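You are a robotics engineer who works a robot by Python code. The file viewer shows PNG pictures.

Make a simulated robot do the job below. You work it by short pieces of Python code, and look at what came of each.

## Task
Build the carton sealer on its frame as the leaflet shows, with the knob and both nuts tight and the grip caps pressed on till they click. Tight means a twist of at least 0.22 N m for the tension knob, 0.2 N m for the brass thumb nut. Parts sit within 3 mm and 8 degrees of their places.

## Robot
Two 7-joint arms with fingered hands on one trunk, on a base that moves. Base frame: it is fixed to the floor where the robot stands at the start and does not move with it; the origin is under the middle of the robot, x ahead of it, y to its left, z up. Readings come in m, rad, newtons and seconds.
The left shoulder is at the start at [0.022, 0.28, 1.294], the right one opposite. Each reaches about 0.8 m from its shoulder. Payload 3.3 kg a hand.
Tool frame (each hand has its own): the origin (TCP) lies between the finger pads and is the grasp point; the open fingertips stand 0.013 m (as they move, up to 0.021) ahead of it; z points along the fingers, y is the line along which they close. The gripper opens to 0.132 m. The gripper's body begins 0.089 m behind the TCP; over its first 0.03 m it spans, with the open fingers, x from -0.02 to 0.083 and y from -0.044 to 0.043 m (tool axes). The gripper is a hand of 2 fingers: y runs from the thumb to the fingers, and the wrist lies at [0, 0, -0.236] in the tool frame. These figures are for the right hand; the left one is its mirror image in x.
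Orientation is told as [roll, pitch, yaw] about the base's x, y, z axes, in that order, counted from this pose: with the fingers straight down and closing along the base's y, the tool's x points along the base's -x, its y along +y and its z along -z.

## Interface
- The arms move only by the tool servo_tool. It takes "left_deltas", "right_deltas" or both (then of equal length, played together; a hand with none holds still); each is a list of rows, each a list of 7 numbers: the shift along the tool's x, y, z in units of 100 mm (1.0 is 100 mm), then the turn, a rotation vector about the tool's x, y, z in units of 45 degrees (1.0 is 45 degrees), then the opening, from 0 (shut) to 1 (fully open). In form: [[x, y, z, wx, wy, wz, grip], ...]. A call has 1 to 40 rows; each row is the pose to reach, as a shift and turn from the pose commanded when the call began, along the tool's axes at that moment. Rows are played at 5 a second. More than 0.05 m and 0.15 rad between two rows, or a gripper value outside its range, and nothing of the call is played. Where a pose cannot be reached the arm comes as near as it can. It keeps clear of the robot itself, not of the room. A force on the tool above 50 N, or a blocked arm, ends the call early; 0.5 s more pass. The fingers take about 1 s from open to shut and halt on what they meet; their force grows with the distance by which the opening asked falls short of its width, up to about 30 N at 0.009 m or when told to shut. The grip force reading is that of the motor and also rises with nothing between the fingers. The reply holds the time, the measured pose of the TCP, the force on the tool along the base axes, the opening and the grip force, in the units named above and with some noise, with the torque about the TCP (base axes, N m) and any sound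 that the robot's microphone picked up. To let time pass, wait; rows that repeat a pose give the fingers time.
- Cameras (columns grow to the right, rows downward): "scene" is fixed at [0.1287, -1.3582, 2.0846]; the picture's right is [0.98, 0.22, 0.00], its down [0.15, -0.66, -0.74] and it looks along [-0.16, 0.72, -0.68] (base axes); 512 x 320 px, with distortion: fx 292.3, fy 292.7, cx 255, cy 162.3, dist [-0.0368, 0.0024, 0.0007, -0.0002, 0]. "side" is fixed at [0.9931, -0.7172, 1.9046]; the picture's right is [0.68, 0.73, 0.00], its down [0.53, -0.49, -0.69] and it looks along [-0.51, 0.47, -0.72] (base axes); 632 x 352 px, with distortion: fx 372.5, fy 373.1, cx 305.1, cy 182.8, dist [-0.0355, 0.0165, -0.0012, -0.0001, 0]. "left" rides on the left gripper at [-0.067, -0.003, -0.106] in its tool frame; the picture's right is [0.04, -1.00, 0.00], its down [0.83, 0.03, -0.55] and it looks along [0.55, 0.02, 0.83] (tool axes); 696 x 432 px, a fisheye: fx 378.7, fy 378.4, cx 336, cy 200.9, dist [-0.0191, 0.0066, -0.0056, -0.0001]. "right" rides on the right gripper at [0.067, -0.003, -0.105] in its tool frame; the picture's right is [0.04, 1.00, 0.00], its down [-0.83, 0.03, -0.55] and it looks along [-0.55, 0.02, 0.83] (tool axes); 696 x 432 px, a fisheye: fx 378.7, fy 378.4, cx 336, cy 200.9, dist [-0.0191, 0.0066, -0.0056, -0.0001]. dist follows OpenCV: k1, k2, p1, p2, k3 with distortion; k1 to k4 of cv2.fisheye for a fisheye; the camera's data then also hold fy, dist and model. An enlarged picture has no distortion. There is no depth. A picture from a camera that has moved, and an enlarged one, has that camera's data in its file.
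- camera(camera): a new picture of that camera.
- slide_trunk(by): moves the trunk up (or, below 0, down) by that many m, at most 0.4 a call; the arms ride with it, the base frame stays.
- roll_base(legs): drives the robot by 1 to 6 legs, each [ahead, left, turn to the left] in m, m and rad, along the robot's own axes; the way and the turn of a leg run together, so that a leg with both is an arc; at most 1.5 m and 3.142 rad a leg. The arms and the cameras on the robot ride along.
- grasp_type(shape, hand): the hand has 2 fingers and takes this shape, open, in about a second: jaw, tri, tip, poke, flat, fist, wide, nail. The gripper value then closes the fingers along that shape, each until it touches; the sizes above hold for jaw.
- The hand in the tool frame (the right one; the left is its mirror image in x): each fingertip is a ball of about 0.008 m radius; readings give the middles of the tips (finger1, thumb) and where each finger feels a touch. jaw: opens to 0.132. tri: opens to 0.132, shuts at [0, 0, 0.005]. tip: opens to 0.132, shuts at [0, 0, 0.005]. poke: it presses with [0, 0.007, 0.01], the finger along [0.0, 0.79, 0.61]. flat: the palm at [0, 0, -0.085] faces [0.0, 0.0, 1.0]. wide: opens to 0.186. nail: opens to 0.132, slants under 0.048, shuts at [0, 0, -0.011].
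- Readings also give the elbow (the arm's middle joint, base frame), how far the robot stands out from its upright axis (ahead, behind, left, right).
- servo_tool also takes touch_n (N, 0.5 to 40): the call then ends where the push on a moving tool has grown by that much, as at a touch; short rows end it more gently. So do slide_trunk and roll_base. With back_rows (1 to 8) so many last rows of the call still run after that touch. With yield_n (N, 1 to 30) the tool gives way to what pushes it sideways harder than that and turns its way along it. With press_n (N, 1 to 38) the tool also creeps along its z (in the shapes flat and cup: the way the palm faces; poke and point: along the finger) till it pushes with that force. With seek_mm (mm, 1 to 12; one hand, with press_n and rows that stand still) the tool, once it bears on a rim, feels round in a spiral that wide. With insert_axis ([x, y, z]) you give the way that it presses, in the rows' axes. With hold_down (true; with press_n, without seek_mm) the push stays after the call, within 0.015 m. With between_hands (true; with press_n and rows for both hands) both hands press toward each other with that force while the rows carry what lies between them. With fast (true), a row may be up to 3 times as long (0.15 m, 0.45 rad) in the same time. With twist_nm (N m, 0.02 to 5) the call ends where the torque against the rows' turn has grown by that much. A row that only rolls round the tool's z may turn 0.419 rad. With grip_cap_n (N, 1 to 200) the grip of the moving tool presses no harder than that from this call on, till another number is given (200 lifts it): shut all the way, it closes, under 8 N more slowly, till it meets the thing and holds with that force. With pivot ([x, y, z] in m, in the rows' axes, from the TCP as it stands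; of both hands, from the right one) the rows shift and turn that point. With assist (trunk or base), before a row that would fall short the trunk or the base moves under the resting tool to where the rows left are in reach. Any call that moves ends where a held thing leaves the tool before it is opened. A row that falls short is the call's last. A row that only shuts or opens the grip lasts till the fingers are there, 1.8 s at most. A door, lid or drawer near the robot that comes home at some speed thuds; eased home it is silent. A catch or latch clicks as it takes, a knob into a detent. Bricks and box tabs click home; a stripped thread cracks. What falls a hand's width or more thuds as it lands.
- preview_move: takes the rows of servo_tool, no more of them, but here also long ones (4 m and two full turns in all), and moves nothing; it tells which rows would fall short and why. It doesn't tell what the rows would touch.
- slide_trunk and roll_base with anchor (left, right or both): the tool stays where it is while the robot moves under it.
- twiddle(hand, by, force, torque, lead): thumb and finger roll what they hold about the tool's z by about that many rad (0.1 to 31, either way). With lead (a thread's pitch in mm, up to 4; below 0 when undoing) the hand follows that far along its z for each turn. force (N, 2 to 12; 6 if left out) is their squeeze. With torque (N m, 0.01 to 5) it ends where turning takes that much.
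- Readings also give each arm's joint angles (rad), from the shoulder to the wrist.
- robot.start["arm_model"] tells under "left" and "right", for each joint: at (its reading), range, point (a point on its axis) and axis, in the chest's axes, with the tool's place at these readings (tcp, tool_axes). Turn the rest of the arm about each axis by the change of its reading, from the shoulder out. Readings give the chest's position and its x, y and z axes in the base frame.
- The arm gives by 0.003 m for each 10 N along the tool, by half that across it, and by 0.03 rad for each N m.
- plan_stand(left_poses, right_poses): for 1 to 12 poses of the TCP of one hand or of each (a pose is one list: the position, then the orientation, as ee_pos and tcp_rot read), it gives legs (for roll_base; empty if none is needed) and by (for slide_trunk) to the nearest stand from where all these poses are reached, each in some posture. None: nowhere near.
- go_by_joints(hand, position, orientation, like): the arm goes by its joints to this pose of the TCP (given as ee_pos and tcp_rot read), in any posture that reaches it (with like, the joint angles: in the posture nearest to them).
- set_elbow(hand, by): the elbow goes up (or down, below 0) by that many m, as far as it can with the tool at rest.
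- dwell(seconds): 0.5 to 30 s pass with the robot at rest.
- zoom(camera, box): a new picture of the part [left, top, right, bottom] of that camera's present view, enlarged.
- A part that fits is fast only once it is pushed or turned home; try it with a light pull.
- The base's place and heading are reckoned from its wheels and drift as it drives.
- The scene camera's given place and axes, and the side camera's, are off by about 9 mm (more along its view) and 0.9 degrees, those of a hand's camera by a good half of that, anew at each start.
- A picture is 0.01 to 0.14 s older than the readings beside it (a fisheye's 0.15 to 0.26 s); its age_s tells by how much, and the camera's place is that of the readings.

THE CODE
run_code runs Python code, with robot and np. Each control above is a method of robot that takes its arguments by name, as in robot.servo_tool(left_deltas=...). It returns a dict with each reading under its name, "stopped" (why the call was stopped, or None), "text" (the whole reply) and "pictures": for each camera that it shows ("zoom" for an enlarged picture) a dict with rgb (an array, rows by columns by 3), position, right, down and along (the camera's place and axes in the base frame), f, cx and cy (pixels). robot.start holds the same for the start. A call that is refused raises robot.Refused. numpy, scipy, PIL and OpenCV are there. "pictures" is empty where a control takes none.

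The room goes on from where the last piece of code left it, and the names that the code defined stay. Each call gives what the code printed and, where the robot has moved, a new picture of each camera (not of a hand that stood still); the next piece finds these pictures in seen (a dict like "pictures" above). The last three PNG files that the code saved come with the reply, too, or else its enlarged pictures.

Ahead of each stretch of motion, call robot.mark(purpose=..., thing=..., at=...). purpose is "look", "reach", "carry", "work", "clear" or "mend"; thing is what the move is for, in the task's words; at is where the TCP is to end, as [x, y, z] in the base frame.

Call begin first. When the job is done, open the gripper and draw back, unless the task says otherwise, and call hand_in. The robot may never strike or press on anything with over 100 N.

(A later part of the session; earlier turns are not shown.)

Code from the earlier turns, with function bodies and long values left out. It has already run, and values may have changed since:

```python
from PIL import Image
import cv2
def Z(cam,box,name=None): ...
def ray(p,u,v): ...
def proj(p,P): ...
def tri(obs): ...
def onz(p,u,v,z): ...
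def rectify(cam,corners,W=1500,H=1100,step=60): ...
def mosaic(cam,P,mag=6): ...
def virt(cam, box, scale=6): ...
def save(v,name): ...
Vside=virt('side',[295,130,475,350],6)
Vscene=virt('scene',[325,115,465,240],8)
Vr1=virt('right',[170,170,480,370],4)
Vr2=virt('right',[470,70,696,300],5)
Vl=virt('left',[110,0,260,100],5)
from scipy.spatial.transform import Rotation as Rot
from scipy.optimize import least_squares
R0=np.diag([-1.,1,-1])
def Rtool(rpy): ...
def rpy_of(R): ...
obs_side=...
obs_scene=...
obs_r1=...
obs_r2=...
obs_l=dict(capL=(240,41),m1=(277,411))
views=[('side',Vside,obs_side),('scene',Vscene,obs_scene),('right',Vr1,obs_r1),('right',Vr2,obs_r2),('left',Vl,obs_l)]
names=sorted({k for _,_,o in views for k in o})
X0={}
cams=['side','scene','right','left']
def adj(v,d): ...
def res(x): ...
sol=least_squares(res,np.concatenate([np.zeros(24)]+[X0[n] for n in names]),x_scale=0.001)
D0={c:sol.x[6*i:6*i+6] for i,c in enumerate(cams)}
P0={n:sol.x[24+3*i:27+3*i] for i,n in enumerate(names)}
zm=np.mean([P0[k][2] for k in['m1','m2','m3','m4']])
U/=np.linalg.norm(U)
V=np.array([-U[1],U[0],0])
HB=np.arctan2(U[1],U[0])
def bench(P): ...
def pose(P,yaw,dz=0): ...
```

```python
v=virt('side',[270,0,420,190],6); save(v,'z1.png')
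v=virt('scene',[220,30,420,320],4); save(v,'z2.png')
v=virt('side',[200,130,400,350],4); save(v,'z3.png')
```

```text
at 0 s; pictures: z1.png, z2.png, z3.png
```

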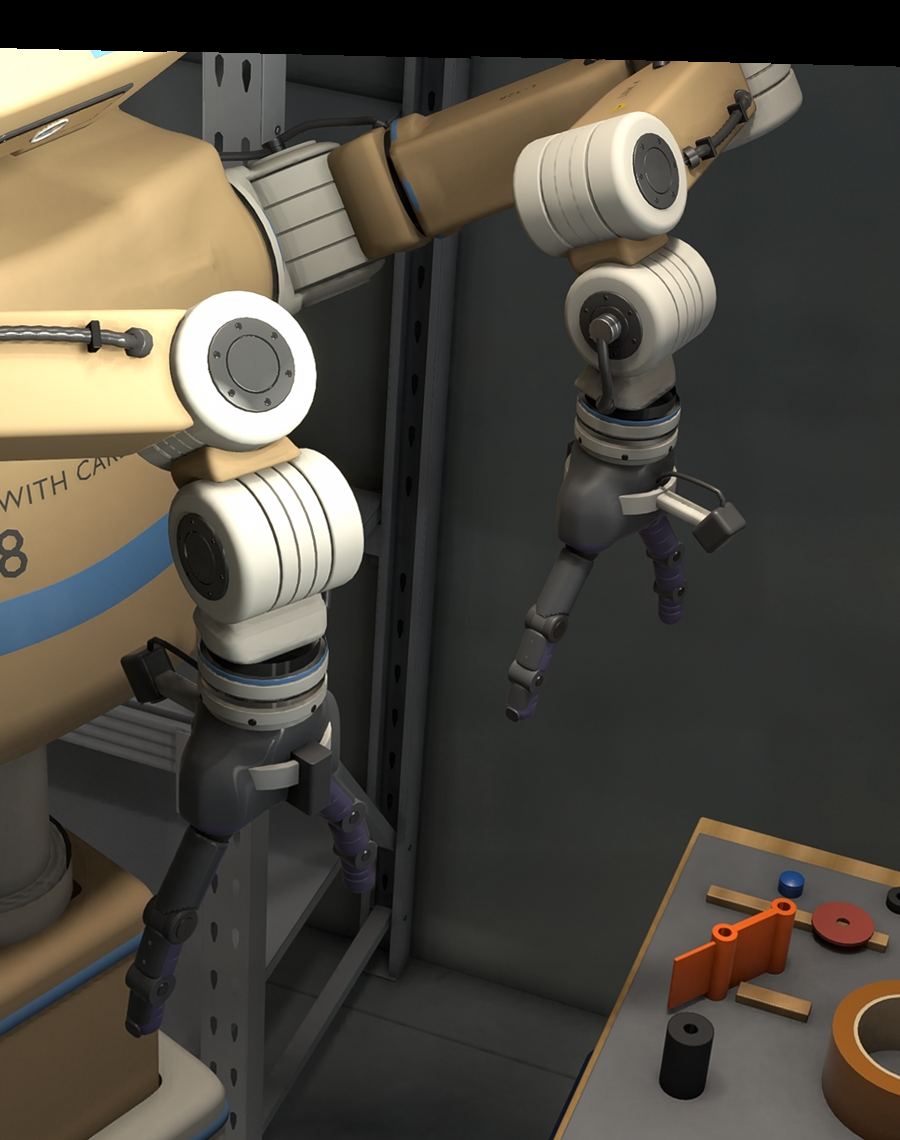

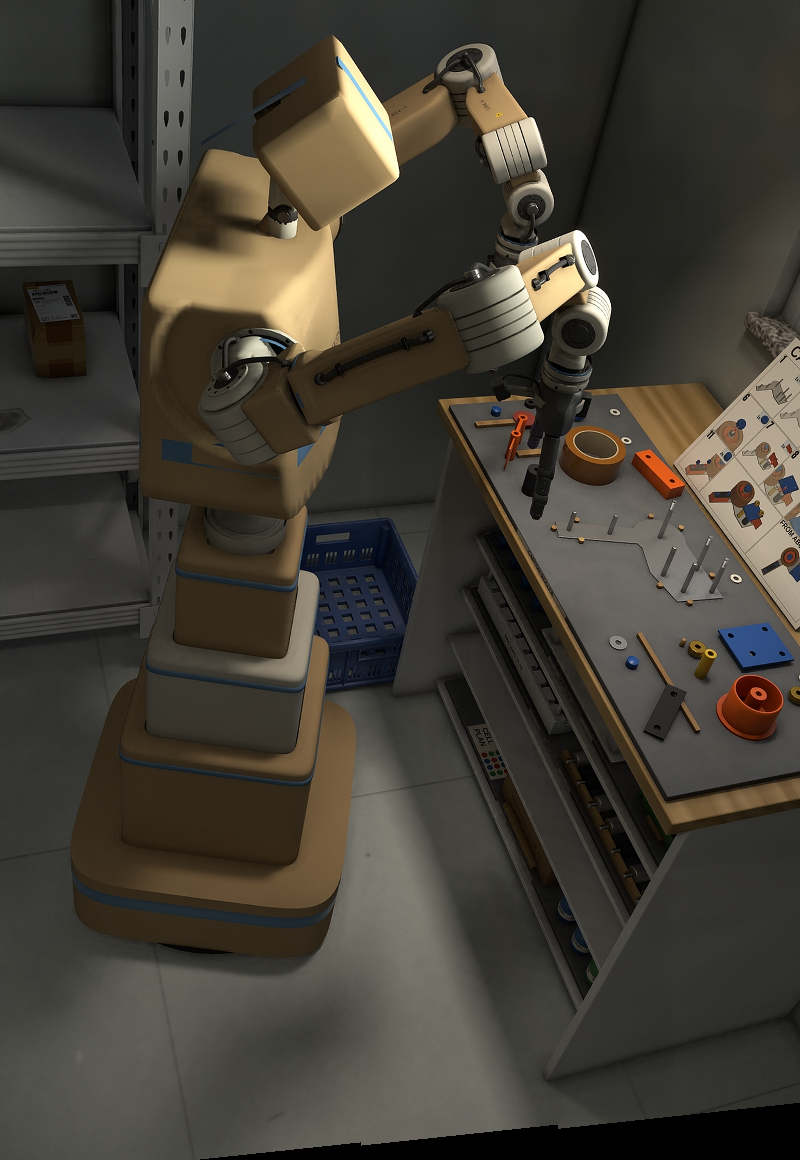

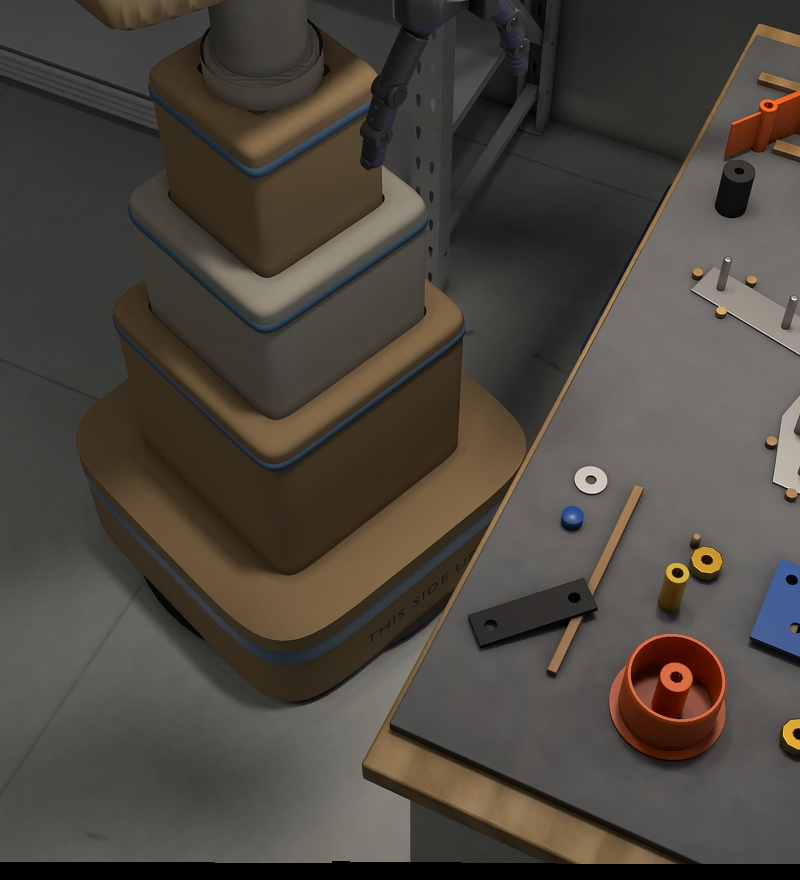

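```python
from PIL import ImageDraw
AM=robot.start['arm_model']
def rod(a,t):
    K=np.array([[0,-a[2],a[1]],[a[2],0,-a[0]],[-a[1],a[0],0]]); return np.eye(3)+np.sin(t)*K+(1-np.cos(t))*K@K
ARM={}
for h in('left','right'):
    m=AM[h]; ax=np.array(m['axis']); ax/=np.linalg.norm(ax,axis=1)[:,None]
    ARM[h]=dict(at=np.array(m['at']),rg=np.array(m['range']),pt=np.array(m['point']),ax=ax,tcp=np.array(m['tcp']),T=Rot.from_matrix(np.array(m['tool_axes']).T).as_matrix())
def fk(h,q,full=False):
    m=ARM[h];R=np.eye(3);t=np.zeros(3);ps=[];axs=[]
    for i in range(7):
        ps.append(R@m['pt'][i]+t);axs.append(R@m['ax'][i])
        Ri=rod(m['ax'][i],q[i]-m['at'][i]); t=t+R@(m['pt'][i]-Ri@m['pt'][i]); R=R@Ri
    p=R@m['tcp']+t;T=R@m['T']
    return (p,T,np.array(ps),np.array(axs)) if full else (p,T)
def ik(h,p,T,q0=None,margin=0.03,it=80):
    m=ARM[h];q=np.array(m['at'] if q0 is None else q0,float);lo=m['rg'][:,0]+margin;hi=m['rg'][:,1]-margin
    q=np.clip(q,lo,hi)
    for k in range(it):
        pp,TT,ps,axs=fk(h,q,True)
        e=np.concatenate([p-pp,0.25*Rot.from_matrix(T@TT.T).as_rotvec()])
        if np.linalg.norm(e)<2e-4: break
        J=np.vstack([np.cross(axs,pp-ps).T,0.25*axs.T])
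        for _ in range(3):
            dq=J.T@np.linalg.solve(J@J.T+2e-4*np.eye(6),e)
            bad=((q<=lo+1e-9)&(dq<0))|((q>=hi-1e-9)&(dq>0))
            if not bad.any(): break
            J[:,bad]=0
        s=np.abs(dq).max()
        if s>0.4: dq*=0.4/s
        q=np.clip(q+dq,lo,hi)
    return q,np.linalg.norm(e)
# reach map for right arm, vertical tool, chest frame
for dz in(-0.44,-0.38,-0.32,-0.26,-0.2,-0.14):
    row=[]
    for y in np.arange(-0.6,0.21,0.1):
        best=0;q=None
        for x in np.arange(0.2,0.62,0.01):
            q1,e=ik('right',np.array([x,y,dz]),Rtool([0,0,0]),q,it=40)
            if e<1e-3: best=x;q=q1
        row.append(round(best,2))
    print(dz,row)
def overlay(v,polys,name,d=None):
    im=Image.fromarray(v['rgb']).copy();dr=ImageDraw.Draw(im);w=adj(v,d) if d is not None else v
    for P,c in polys:
        q=proj(w,np.array(P,float)); dr.line([tuple(a) for a in q],fill=c,width=1)
    im.save(name)
vb1=virt('scene',[220,30,420,320],4); vb2=virt('side',[200,130,400,350],4)
rect=lambda x0,x1,y0,y1,z:[[x0,y0,z],[x1,y0,z],[x1,y1,z],[x0,y1,z],[x0,y0,z]]
edge=lambda u,z:[P0['m1']*[1,1,0]+U*u+V*s+[0,0,z] for s in(0.02,-0.92)]
pol=[(rect(-.2,.2,-.25,.25,.25),'red'),(rect(-.2,.2,-.25,.25,0),'yellow'),(edge(0,0),'cyan'),(edge(0.05,0),'lime'),(edge(-0.012,0.845),'cyan')]
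overlay(vb1,pol,'z1.png',D0['scene']);overlay(vb2,pol,'z2.png',D0['side'])
```

```text
-0.44 [np.float64(0.41), np.float64(0.47), np.float64(0.5), np.float64(0.51), np.float64(0.5), np.float64(0.47), np.float64(0.38), 0, 0]
-0.38 [np.float64(0.42), np.float64(0.48), np.float64(0.51), np.float64(0.52), np.float64(0.52), np.float64(0.49), np.float64(0.4), 0, 0]
-0.32 [np.float64(0.42), np.float64(0.48), np.float64(0.52), np.float64(0.53), np.float64(0.52), np.float64(0.5), np.float64(0.41), 0, 0]
-0.26 [np.float64(0.41), np.float64(0.47), np.float64(0.51), np.float64(0.53), np.float64(0.52), np.float64(0.5), np.float64(0.42), 0, 0]
-0.2 [0, np.float64(0.46), np.float64(0.5), np.float64(0.52), np.float64(0.51), np.float64(0.49), np.float64(0.41), 0, 0]
-0.14 [0, 0, np.float64(0.47), np.float64(0.5), np.float64(0.5), np.float64(0.48), np.float64(0.4), 0, 0]
at 0 s; pictures: z1.png, z2.png
```

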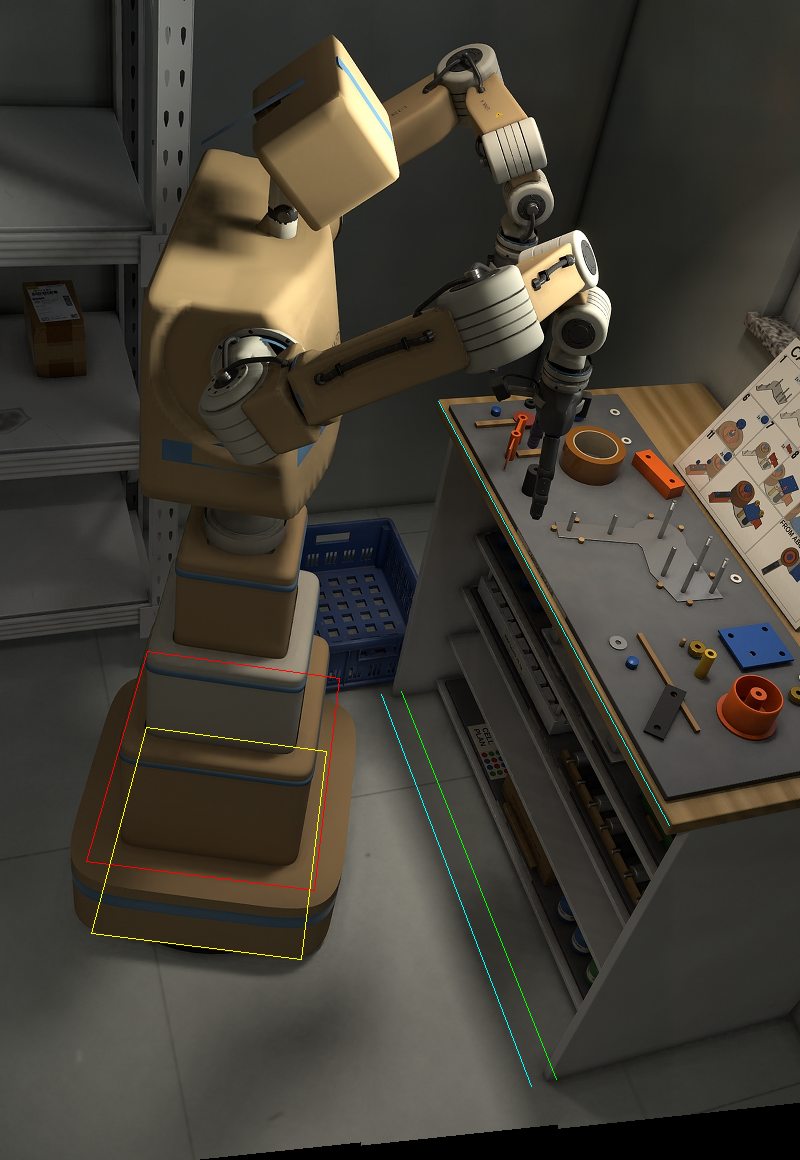

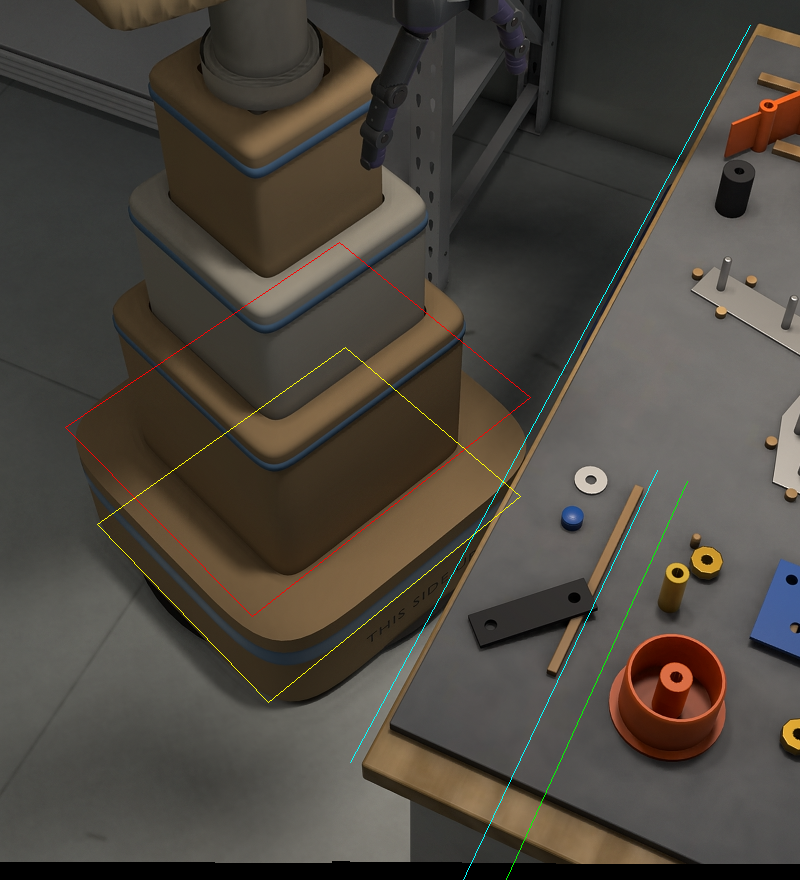

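```python
vs1=virt('scene',[300,140,410,315],7); save(vs1,'z1.png')
vs2=virt('right',[190,0,640,200],3); save(vs2,'z2.png')
vs3=virt('left',[300,0,560,340],3); save(vs3,'z3.png')
```

```text
at 0 s; pictures: z1.png, z2.png, z3.png
```

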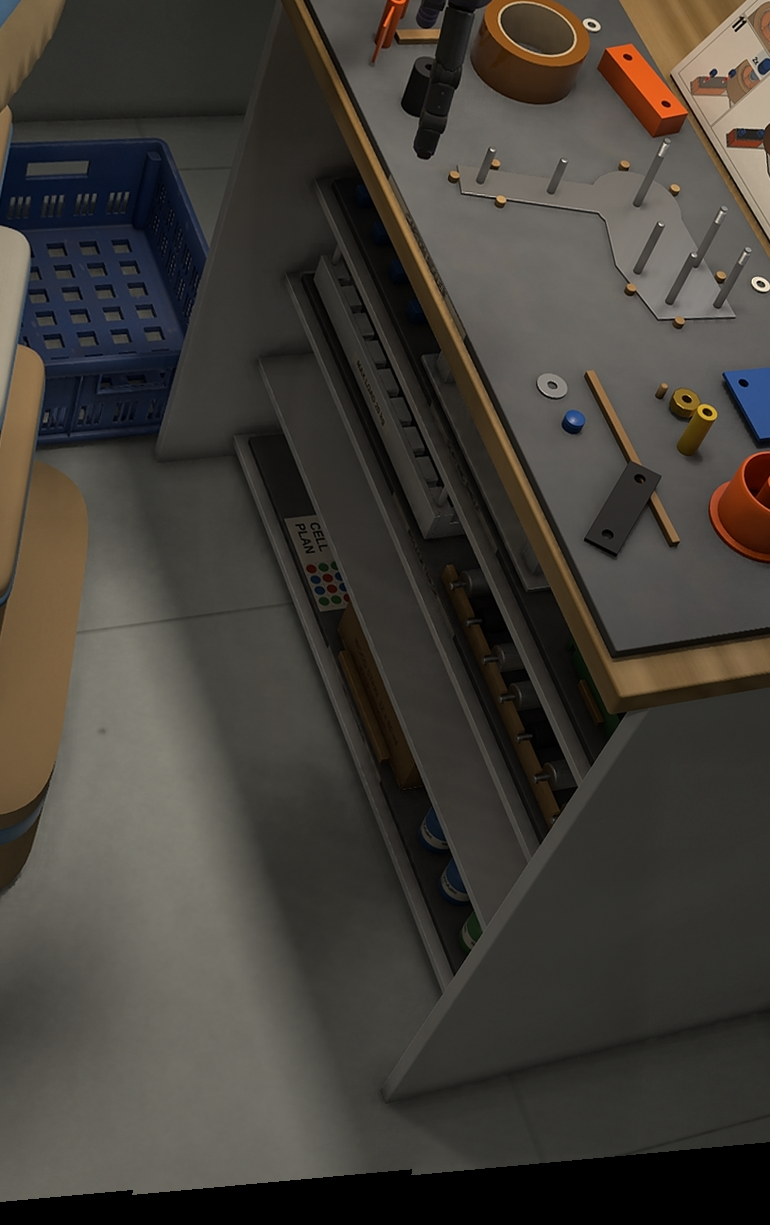

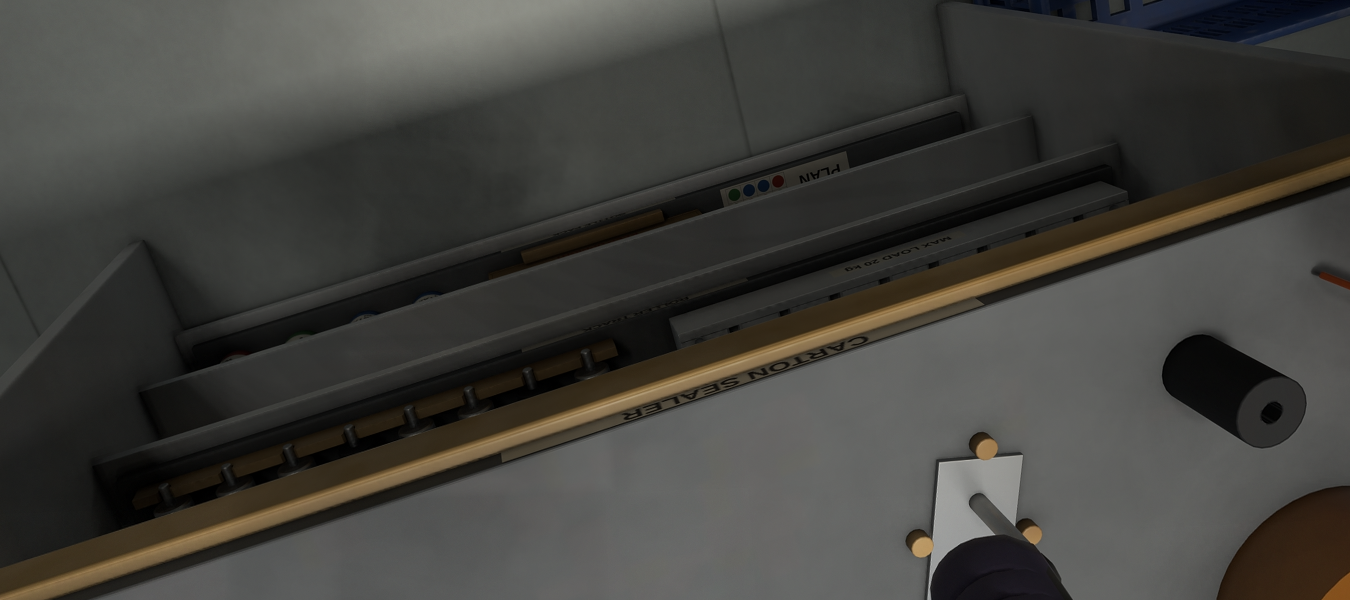

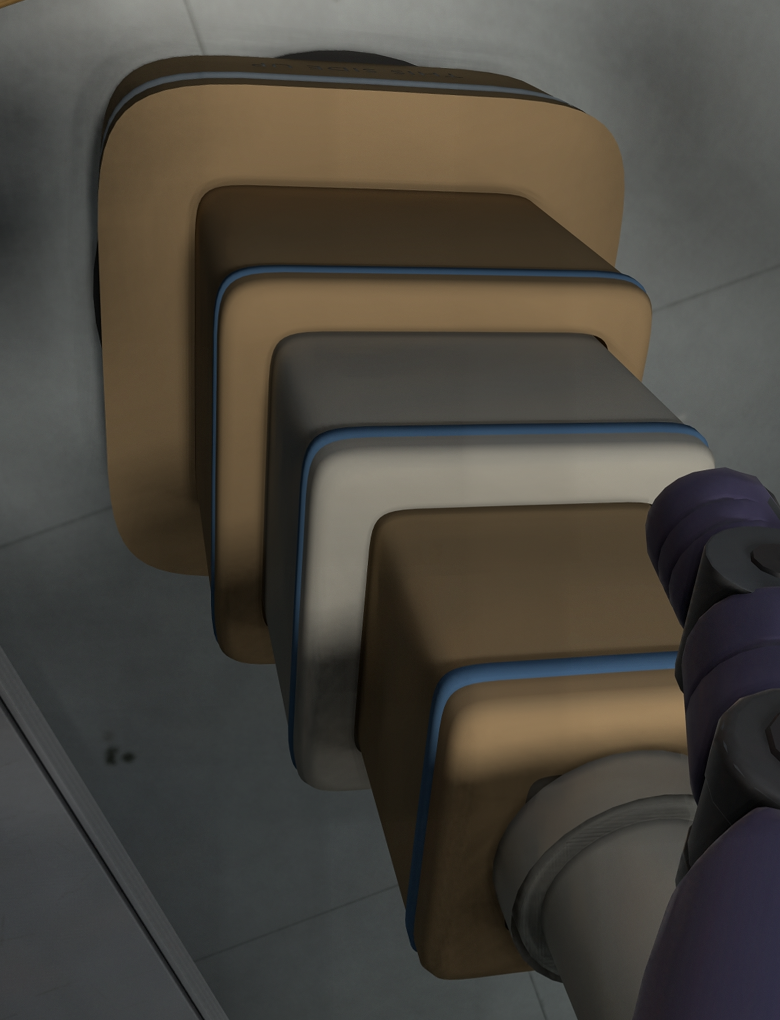

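```python
a1=adj(vs1,D0['scene']);a2=adj(vs2,D0['right']);a3=adj(vs3,D0['left'])
for nm,o1,o2 in[('panelL foot',(158,459),(938,8)),('shelf0',(233,436),(966,95)),('shelf1',(259,358),(1032,116)),('shelf2',(286,273),(1115,144)),('panelR foot',(384,1099),(145,241))]:
    X,e=tri([(a1,*o1),(a2,*o2)]);print(nm,bench(X),X[2],e)
b2=adj(vb2,D0['side']);b1=adj(vb1,D0['scene'])
for z in(0.15,0.2,0.25):
    print(z,onz(a3,350,85,z),onz(b2,400,550,z),onz(b1,350,800,z),'| side',onz(a3,103,350,z),onz(b1,200,897,z),onz(b2,150,560,z))
for z in(0.4,0.45,0.5): print(z,onz(a3,400,270,z),onz(b2,370,398,z))
for z in(0.65,0.7,0.75): print(z,onz(a3,500,428,z),onz(b2,350,275,z))
for z in(0.85,0.9,0.95): print(z,onz(a3,580,660,z),onz(b2,320,135,z))
print(bench(np.array([0,0,0.])))
```

```text
panelL foot [ 0.0305  0.0143 -0.8546] -0.003227228305976061 [0.0004, 0.0004]
shelf0 [ 0.1308  0.0169 -0.8237] 0.027682252364397197 [0.0005, 0.0005]
shelf1 [ 0.1309  0.0142 -0.6639] 0.18754086752431912 [0.0012, 0.0012]
shelf2 [ 0.1295  0.0095 -0.5037] 0.347722258422311 [0.0005, 0.0005]
panelR foot [ 0.0367 -0.9049 -0.8758] -0.02438773391152838 [0.0028, 0.0028]
0.15 [0.2474 0.0151 0.15  ] [ 0.2111 -0.0087  0.15  ] [0.2527 0.0233 0.15  ] | side [-0.0092  0.2477  0.15  ] [-0.0022 -0.2325  0.15  ] [-0.0108 -0.2683  0.15  ]
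0.2 [0.2549 0.0249 0.2   ] [ 0.2335 -0.029   0.2   ] [ 0.2497 -0.0123  0.2   ] | side [0.0101 0.2468 0.2   ] [ 0.0014 -0.2615  0.2   ] [ 0.018  -0.2811  0.2   ]
0.25 [0.2623 0.0347 0.25  ] [ 0.256  -0.0492  0.25  ] [ 0.2466 -0.048   0.25  ] | side [0.0294 0.2459 0.25  ] [ 0.0049 -0.2906  0.25  ] [ 0.0467 -0.294   0.25  ]
0.4 [0.1507 0.017  0.4   ] [0.1339 0.0143 0.4   ]
0.45 [0.1662 0.0297 0.45  ] [ 0.1626 -0.0101  0.45  ]
0.5 [0.1817 0.0423 0.5   ] [ 0.1913 -0.0345  0.5   ]
0.65 [0.1321 0.0112 0.65  ] [ 0.1348 -0.0084  0.65  ]
0.7 [0.1558 0.0297 0.7   ] [ 0.1693 -0.0368  0.7   ]
0.75 [0.1795 0.0482 0.75  ] [ 0.2037 -0.0651  0.75  ]
0.85 [0.1103 0.0327 0.85  ] [ 0.1111 -0.0183  0.85  ]
0.9 [0.1492 0.0581 0.9   ] [ 0.1532 -0.0516  0.9   ]
0.95 [0.188  0.0834 0.95  ] [ 0.1953 -0.0849  0.95  ]
[-0.4456 -0.2787 -0.8514]
at 0 s; pictures: none, as the robot has not moved
```

```python
import time
t0=time.time()
rng=np.random.default_rng(0)
def reachmap(h,dz,ys,xs,yaw):
    out=[]
    qprev=None
    for y in ys:
        row='';q=qprev
        for x in xs:
            ok=False
            for s in [q,None]+[ARM[h]['rg'][:,0]+rng.random(7)*np.ptp(ARM[h]['rg'],axis=1) for _ in range(2)]:
                q1,e=ik(h,np.array([x,y,dz]),Rtool([0,0,yaw]),s,it=35)
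                if e<1e-3: ok=True;q=q1;break
            row+='#' if ok else '.'
            if ok and x<0.36: qprev=q
        print('%5.2f'%y,row)
xs=np.arange(0.2,0.55,0.025);print(xs)
for dz in(-0.40,-0.30):
    print(dz);reachmap('right',dz,np.arange(-0.6,0.16,0.05),xs,0)
print(time.time()-t0)
```

```text
[0.2   0.225 0.25  0.275 0.3   0.325 0.35  0.375 0.4   0.425 0.45  0.475
 0.5   0.525]
-0.4
-0.60 #########.#...
-0.55 ###########...
-0.50 #############.
-0.45 ##############
-0.40 #############.
-0.35 #############.
-0.30 ##############
-0.25 #############.
-0.20 #############.
-0.15 ##############
-0.10 #############.
-0.05 #############.
 0.00 #########.....
 0.05 ..............
 0.10 ..............
 0.15 ..............
-0.3
-0.60 ############..
-0.55 ###########...
-0.50 ############..
-0.45 #############.
-0.40 .#############
-0.35 ..############
-0.30 ..############
-0.25 ..############
-0.20 ..############
-0.15 .############.
-0.10 #############.
-0.05 ############..
 0.00 #########.....
 0.05 ..###.........
 0.10 ..............
 0.15 ..............
19.97048544883728
at 0 s; pictures: none, as the robot has not moved
```

```python
ST=robot.start
def cur(h='right',st=None):
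    st=st or ST
    return np.array(st[h+'_ee_pos']),Rtool(st[h+'_tcp_rot'])
def row_to(p0,T0,p,T,g):
    return [float(a) for a in list(T0.T@(p-p0)*10)+list(Rot.from_matrix(T0.T@T).as_rotvec()/(np.pi/4))+[g]]
p0,T0=cur()
t0=time.time()
r=robot.preview_move(right_deltas=[row_to(p0,T0,np.array([0.35,-0.4,0.95]),Rtool([0,0,-0.4]),1),row_to(p0,T0,np.array([0.0,-0.72,0.9]),Rtool([0,0,-1.2]),1),row_to(p0,T0,np.array([-0.2,-0.6,0.9]),Rtool([0,0,-1.6]),1)])
print(r['text'],time.time()-t0, r.keys())
r=robot.preview_move(right_deltas=[row_to(p0,T0,np.array([0.35,-0.4,0.95]),Rtool([0,0,-0.4]),1),row_to(p0,T0,np.array([0.12,-0.35,0.88]),Rtool([0,0,-0.6]),1)])
print(r['text'],time.time()-t0)
r=robot.preview_move(right_deltas=[row_to(p0,T0,np.array([0.35,-0.4,0.95]),Rtool([0,0,-0.4]),1),row_to(p0,T0,np.array([0.58,-0.3,0.88]),Rtool([0,0,-0.6]),1)])
print(r['text'],time.time()-t0)
```

```text
every row is in reach
right fingertips at the last pose, as now bent (base frame): [[-0.127, -0.602, 0.894], [-0.275, -0.598, 0.894]] 0.3643467426300049 dict_keys(['stopped', 'text', 'every row is in reach', 'right fingertips at the last pose, as now bent (base frame)', 'pictures'])
right hand would fall short: row 2 (row 2: joint 4 at its end (1 is at the shoulder); short by 0.047 m and 0.035 rad; the last pose is in reach with the trunk moved by 0.05 m; with assist the robot looks for a place from which the rows are in reach)
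right fingertips at the last pose, as now bent (base frame): [[0.161, -0.289, 0.875], [0.078, -0.411, 0.875]] 1.0382015705108643
right hand would fall short: row 2 (row 2: joint 3 at its end (1 is at the shoulder); short by 0.053 m and 0.035 rad; the last pose is in reach with the trunk moved by -0.1 m; with assist the robot looks for a place from which the rows are in reach)
right fingertips at the last pose, as now bent (base frame): [[0.621, -0.239, 0.876], [0.538, -0.361, 0.876]] 1.681779146194458
at 0 s; pictures: scene, side
```

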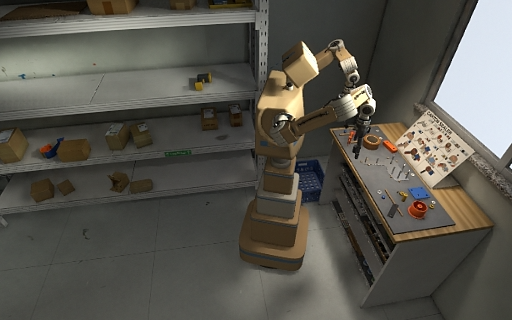

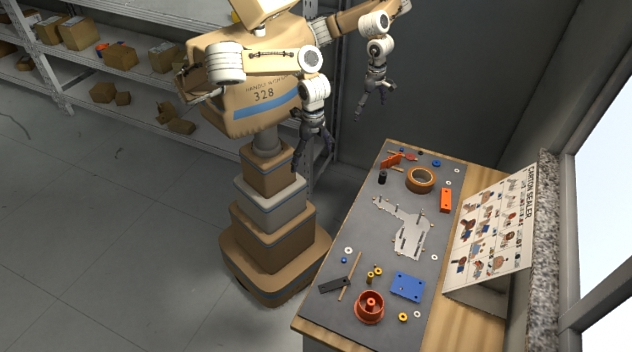

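```python
import re
SH=np.array([0.022,-0.28])
def pol(r,az,z): return np.array([SH[0]+r*np.cos(az),SH[1]+r*np.sin(az),z])
def short_rows(txt):
    if 'every row is in reach' in txt: return []
    s=txt.split('fall short:')[1].split('(')[0]
    out=[]
    for a in re.findall(r'(\d+)(?:\s*(?:to|-)\s*(\d+))?',s):
        out+=list(range(int(a[0]),int(a[1] or a[0])+1))
    return out
t0=time.time()
for z in(0.78,0.86,0.96,1.06):
    line=''
    for azd in(40,20,0,-30,-60,-90,-110):
        az=np.radians(azd); T=Rtool([0,0,az])
        pre=[row_to(p0,T0,pol(0.38,az*f,z),Rtool([0,0,az*f]),1) for f in(0.33,0.66,1)]
        ro=np.arange(0.42,0.57,0.02); ri=np.arange(0.30,0.09,-0.03)
        s=short_rows(robot.preview_move(right_deltas=pre+[row_to(p0,T0,pol(r,az,z),T,1) for r in ro])['text'])
        mx=(ro[min(s)-4]-0.02 if min(s)>3 else 0) if s else ro[-1]
        s=short_rows(robot.preview_move(right_deltas=pre+[row_to(p0,T0,pol(r,az,z),T,1) for r in ri])['text'])
        mn=(ri[min(s)-4]+0.03 if min(s)>3 else 0) if s else ri[-1]
        line+=' %d:[%.2f %.2f]'%(azd,mn,mx)
    print(z,line,round(time.time()-t0))
```

```text
0.78  40:[0.12 0.40] 20:[0.12 0.46] 0:[0.12 0.46] -30:[0.12 0.48] -60:[0.12 0.48] -90:[0.12 0.48] -110:[0.12 0.48] 7
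0.86  40:[0.18 0.42] 20:[0.12 0.50] 0:[0.12 0.50] -30:[0.12 0.50] -60:[0.12 0.52] -90:[0.12 0.50] -110:[0.12 0.48] 13
0.96  40:[0.21 0.44] 20:[0.21 0.52] 0:[0.21 0.52] -30:[0.21 0.52] -60:[0.21 0.52] -90:[0.21 0.54] -110:[0.21 0.52] 21
1.06  40:[0.24 0.44] 20:[0.24 0.52] 0:[0.24 0.50] -30:[0.24 0.50] -60:[0.00 0.00] -90:[0.00 0.00] -110:[0.00 0.00] 28
at 0 s; pictures: scene, side
```

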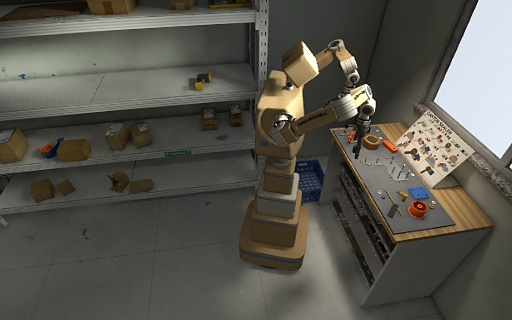

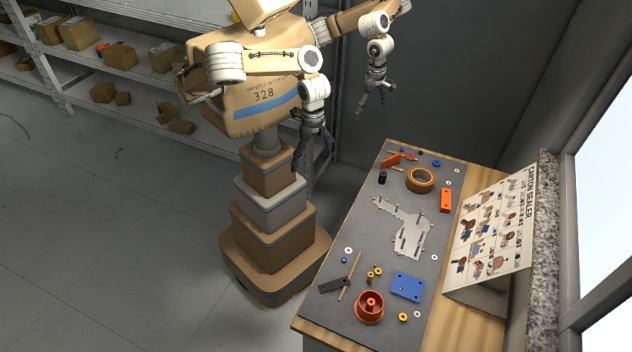

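```python
vs4=virt('left',[60,0,400,300],3); save(vs4,'z1.png')
vs5=virt('scene',[215,120,345,230],7); save(vs5,'z2.png')
vs6=virt('right',[480,0,696,90],5); save(vs6,'z3.png')
```

```text
at 0 s; pictures: z1.png, z2.png, z3.png
```

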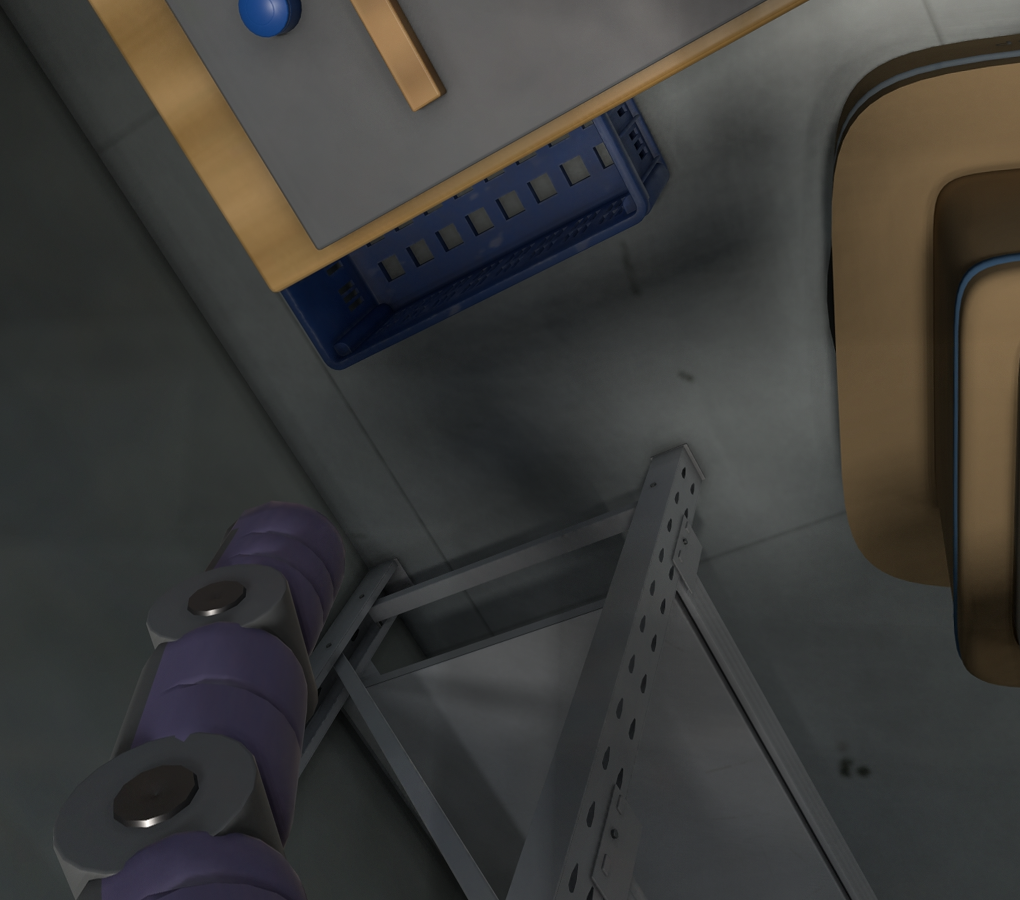

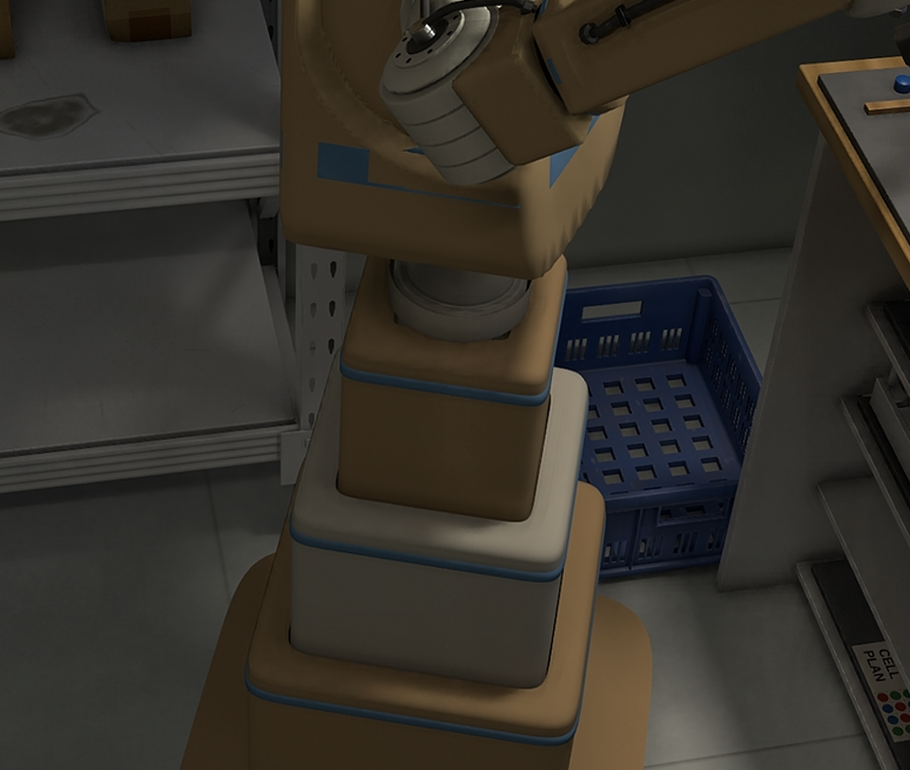

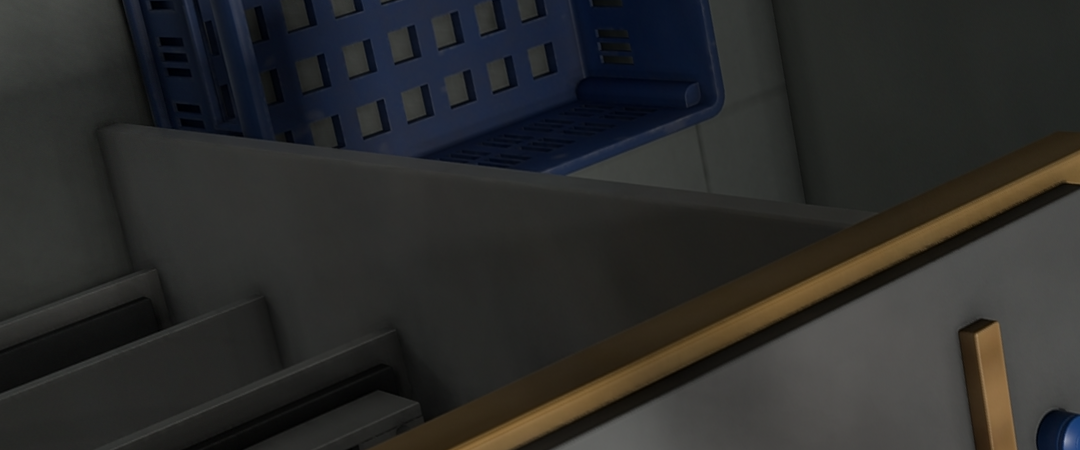

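```python
c4=adj(vs4,D0['left']);c5=adj(vs5,D0['scene']);c6=adj(vs6,D0['right'])
X,e=tri([(c5,712,279),(c6,720,108)]);print('far top',bench(X),X[2],e); zc=X[2]
print('near-left foot',bench(onz(c4,668,172,0)),'top',bench(onz(c4,650,212,zc)),'far-left top',bench(onz(c4,335,368,zc)))
print('near foot scene',bench(onz(c5,660,571,0)),bench(onz(c5,660,503,zc)))
print('rack post',bench(onz(c4,686,446,0)),bench(onz(c4,704,478,0)),bench(onz(c4,395,560,0)),'wall',bench(onz(c4,100,150,0)))
print('disc',onz(c4,828,280,0.02),onz(a3,340,51,0.02))
```

```text
far top [ 0.1337  0.4557 -0.704 ] 0.14743419297054944 [0.001, 0.001]
near-left foot [-0.1521  0.0543 -0.8514] top [-0.1581  0.0556 -0.704 ] far-left top [-0.1546  0.4507 -0.704 ]
near foot scene [-0.0417  0.0554 -0.8514] [-0.0633  0.0486 -0.704 ]
rack post [-0.4532  0.1842 -0.8514] [-0.5003  0.1837 -0.8514] [-0.4491  0.6234 -0.8514] wall [ 0.1906  0.657  -0.8514]
disc [0.0259 0.2555 0.02  ] [0.2603 0.0018 0.02  ]
at 0 s; pictures: none, as the robot has not moved
```

```python
def ortho(pic,c,half,res=0.0002,ex=None,ey=None):
    # picture on the horizontal plane through c; image right=ex, image up=ey
    ex=-V if ex is None else ex; ey=U if ey is None else ey
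    n=int(round(half/res)); g=np.arange(-n,n+1)*res
    P=np.asarray(c)+g[None,:,None]*ex-g[:,None,None]*ey
    q=proj(pic,P).astype(np.float32)
    return cv2.remap(pic['rgb'],q[...,0],q[...,1],cv2.INTER_CUBIC)
def zoom_at(cam,P,size=None,d=None):
    base=robot.camera(camera=cam)['pictures'][cam]
    h,w=base['rgb'].shape[:2]
    u,v=proj(adj(base,d) if d is not None else base,np.asarray(P,float))
    bw=int(size or w/6); bh=bw if cam in('left','right') else int(bw*h/w)
    l=int(np.clip(u-bw/2,0,w-bw));t=int(np.clip(v-bh/2,0,h-bh))
    z=Z(cam,[l,t,l+bw,t+bh])
    return adj(z,d) if d is not None else z
def ticks(im,res,step=0.005,label=''):
    im=Image.fromarray(im);dr=ImageDraw.Draw(im);n=im.size[0]//2
    k=int(n*res/step)
    for i in range(-k,k+1):
        o=n+i*step/res; L=6 if i%2==0 else 3
        dr.line([(o,n-L),(o,n+L)],fill='lime');dr.line([(n-L,o),(n+L,o)],fill='lime')
    dr.text((3,3),label,fill='white');return np.array(im)
def sheet(ims,cols):
    h=max(i.shape[0] for i in ims);w=max(i.shape[1] for i in ims);rows=-(-len(ims)//cols)
    S=np.zeros((rows*h,cols*w,3),np.uint8)
    for k,i in enumerate(ims): S[(k//cols)*h:(k//cols)*h+i.shape[0],(k%cols)*w:(k%cols)*w+i.shape[1]]=i
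    return S
ims=[];ims2=[]
ks=['W1','W2','W4','steel','capR','nut1','nut2','brass','blk','rubber','knob','disc','At','Q1t','shM','hub']
for k in ks:
    ims.append(ticks(ortho(zoom_at('right',P0[k],d=D0['right']),P0[k],0.022,0.000125),0.000125,label=k))
    ims2.append(ticks(ortho(zoom_at('side',P0[k],d=D0['side']),P0[k],0.022,0.000125),0.000125,label=k))
save(sheet(ims,4),'z1.png');save(sheet(ims2,4),'z2.png')
```

```text
at 0 s; pictures: z1.png, z2.png
```

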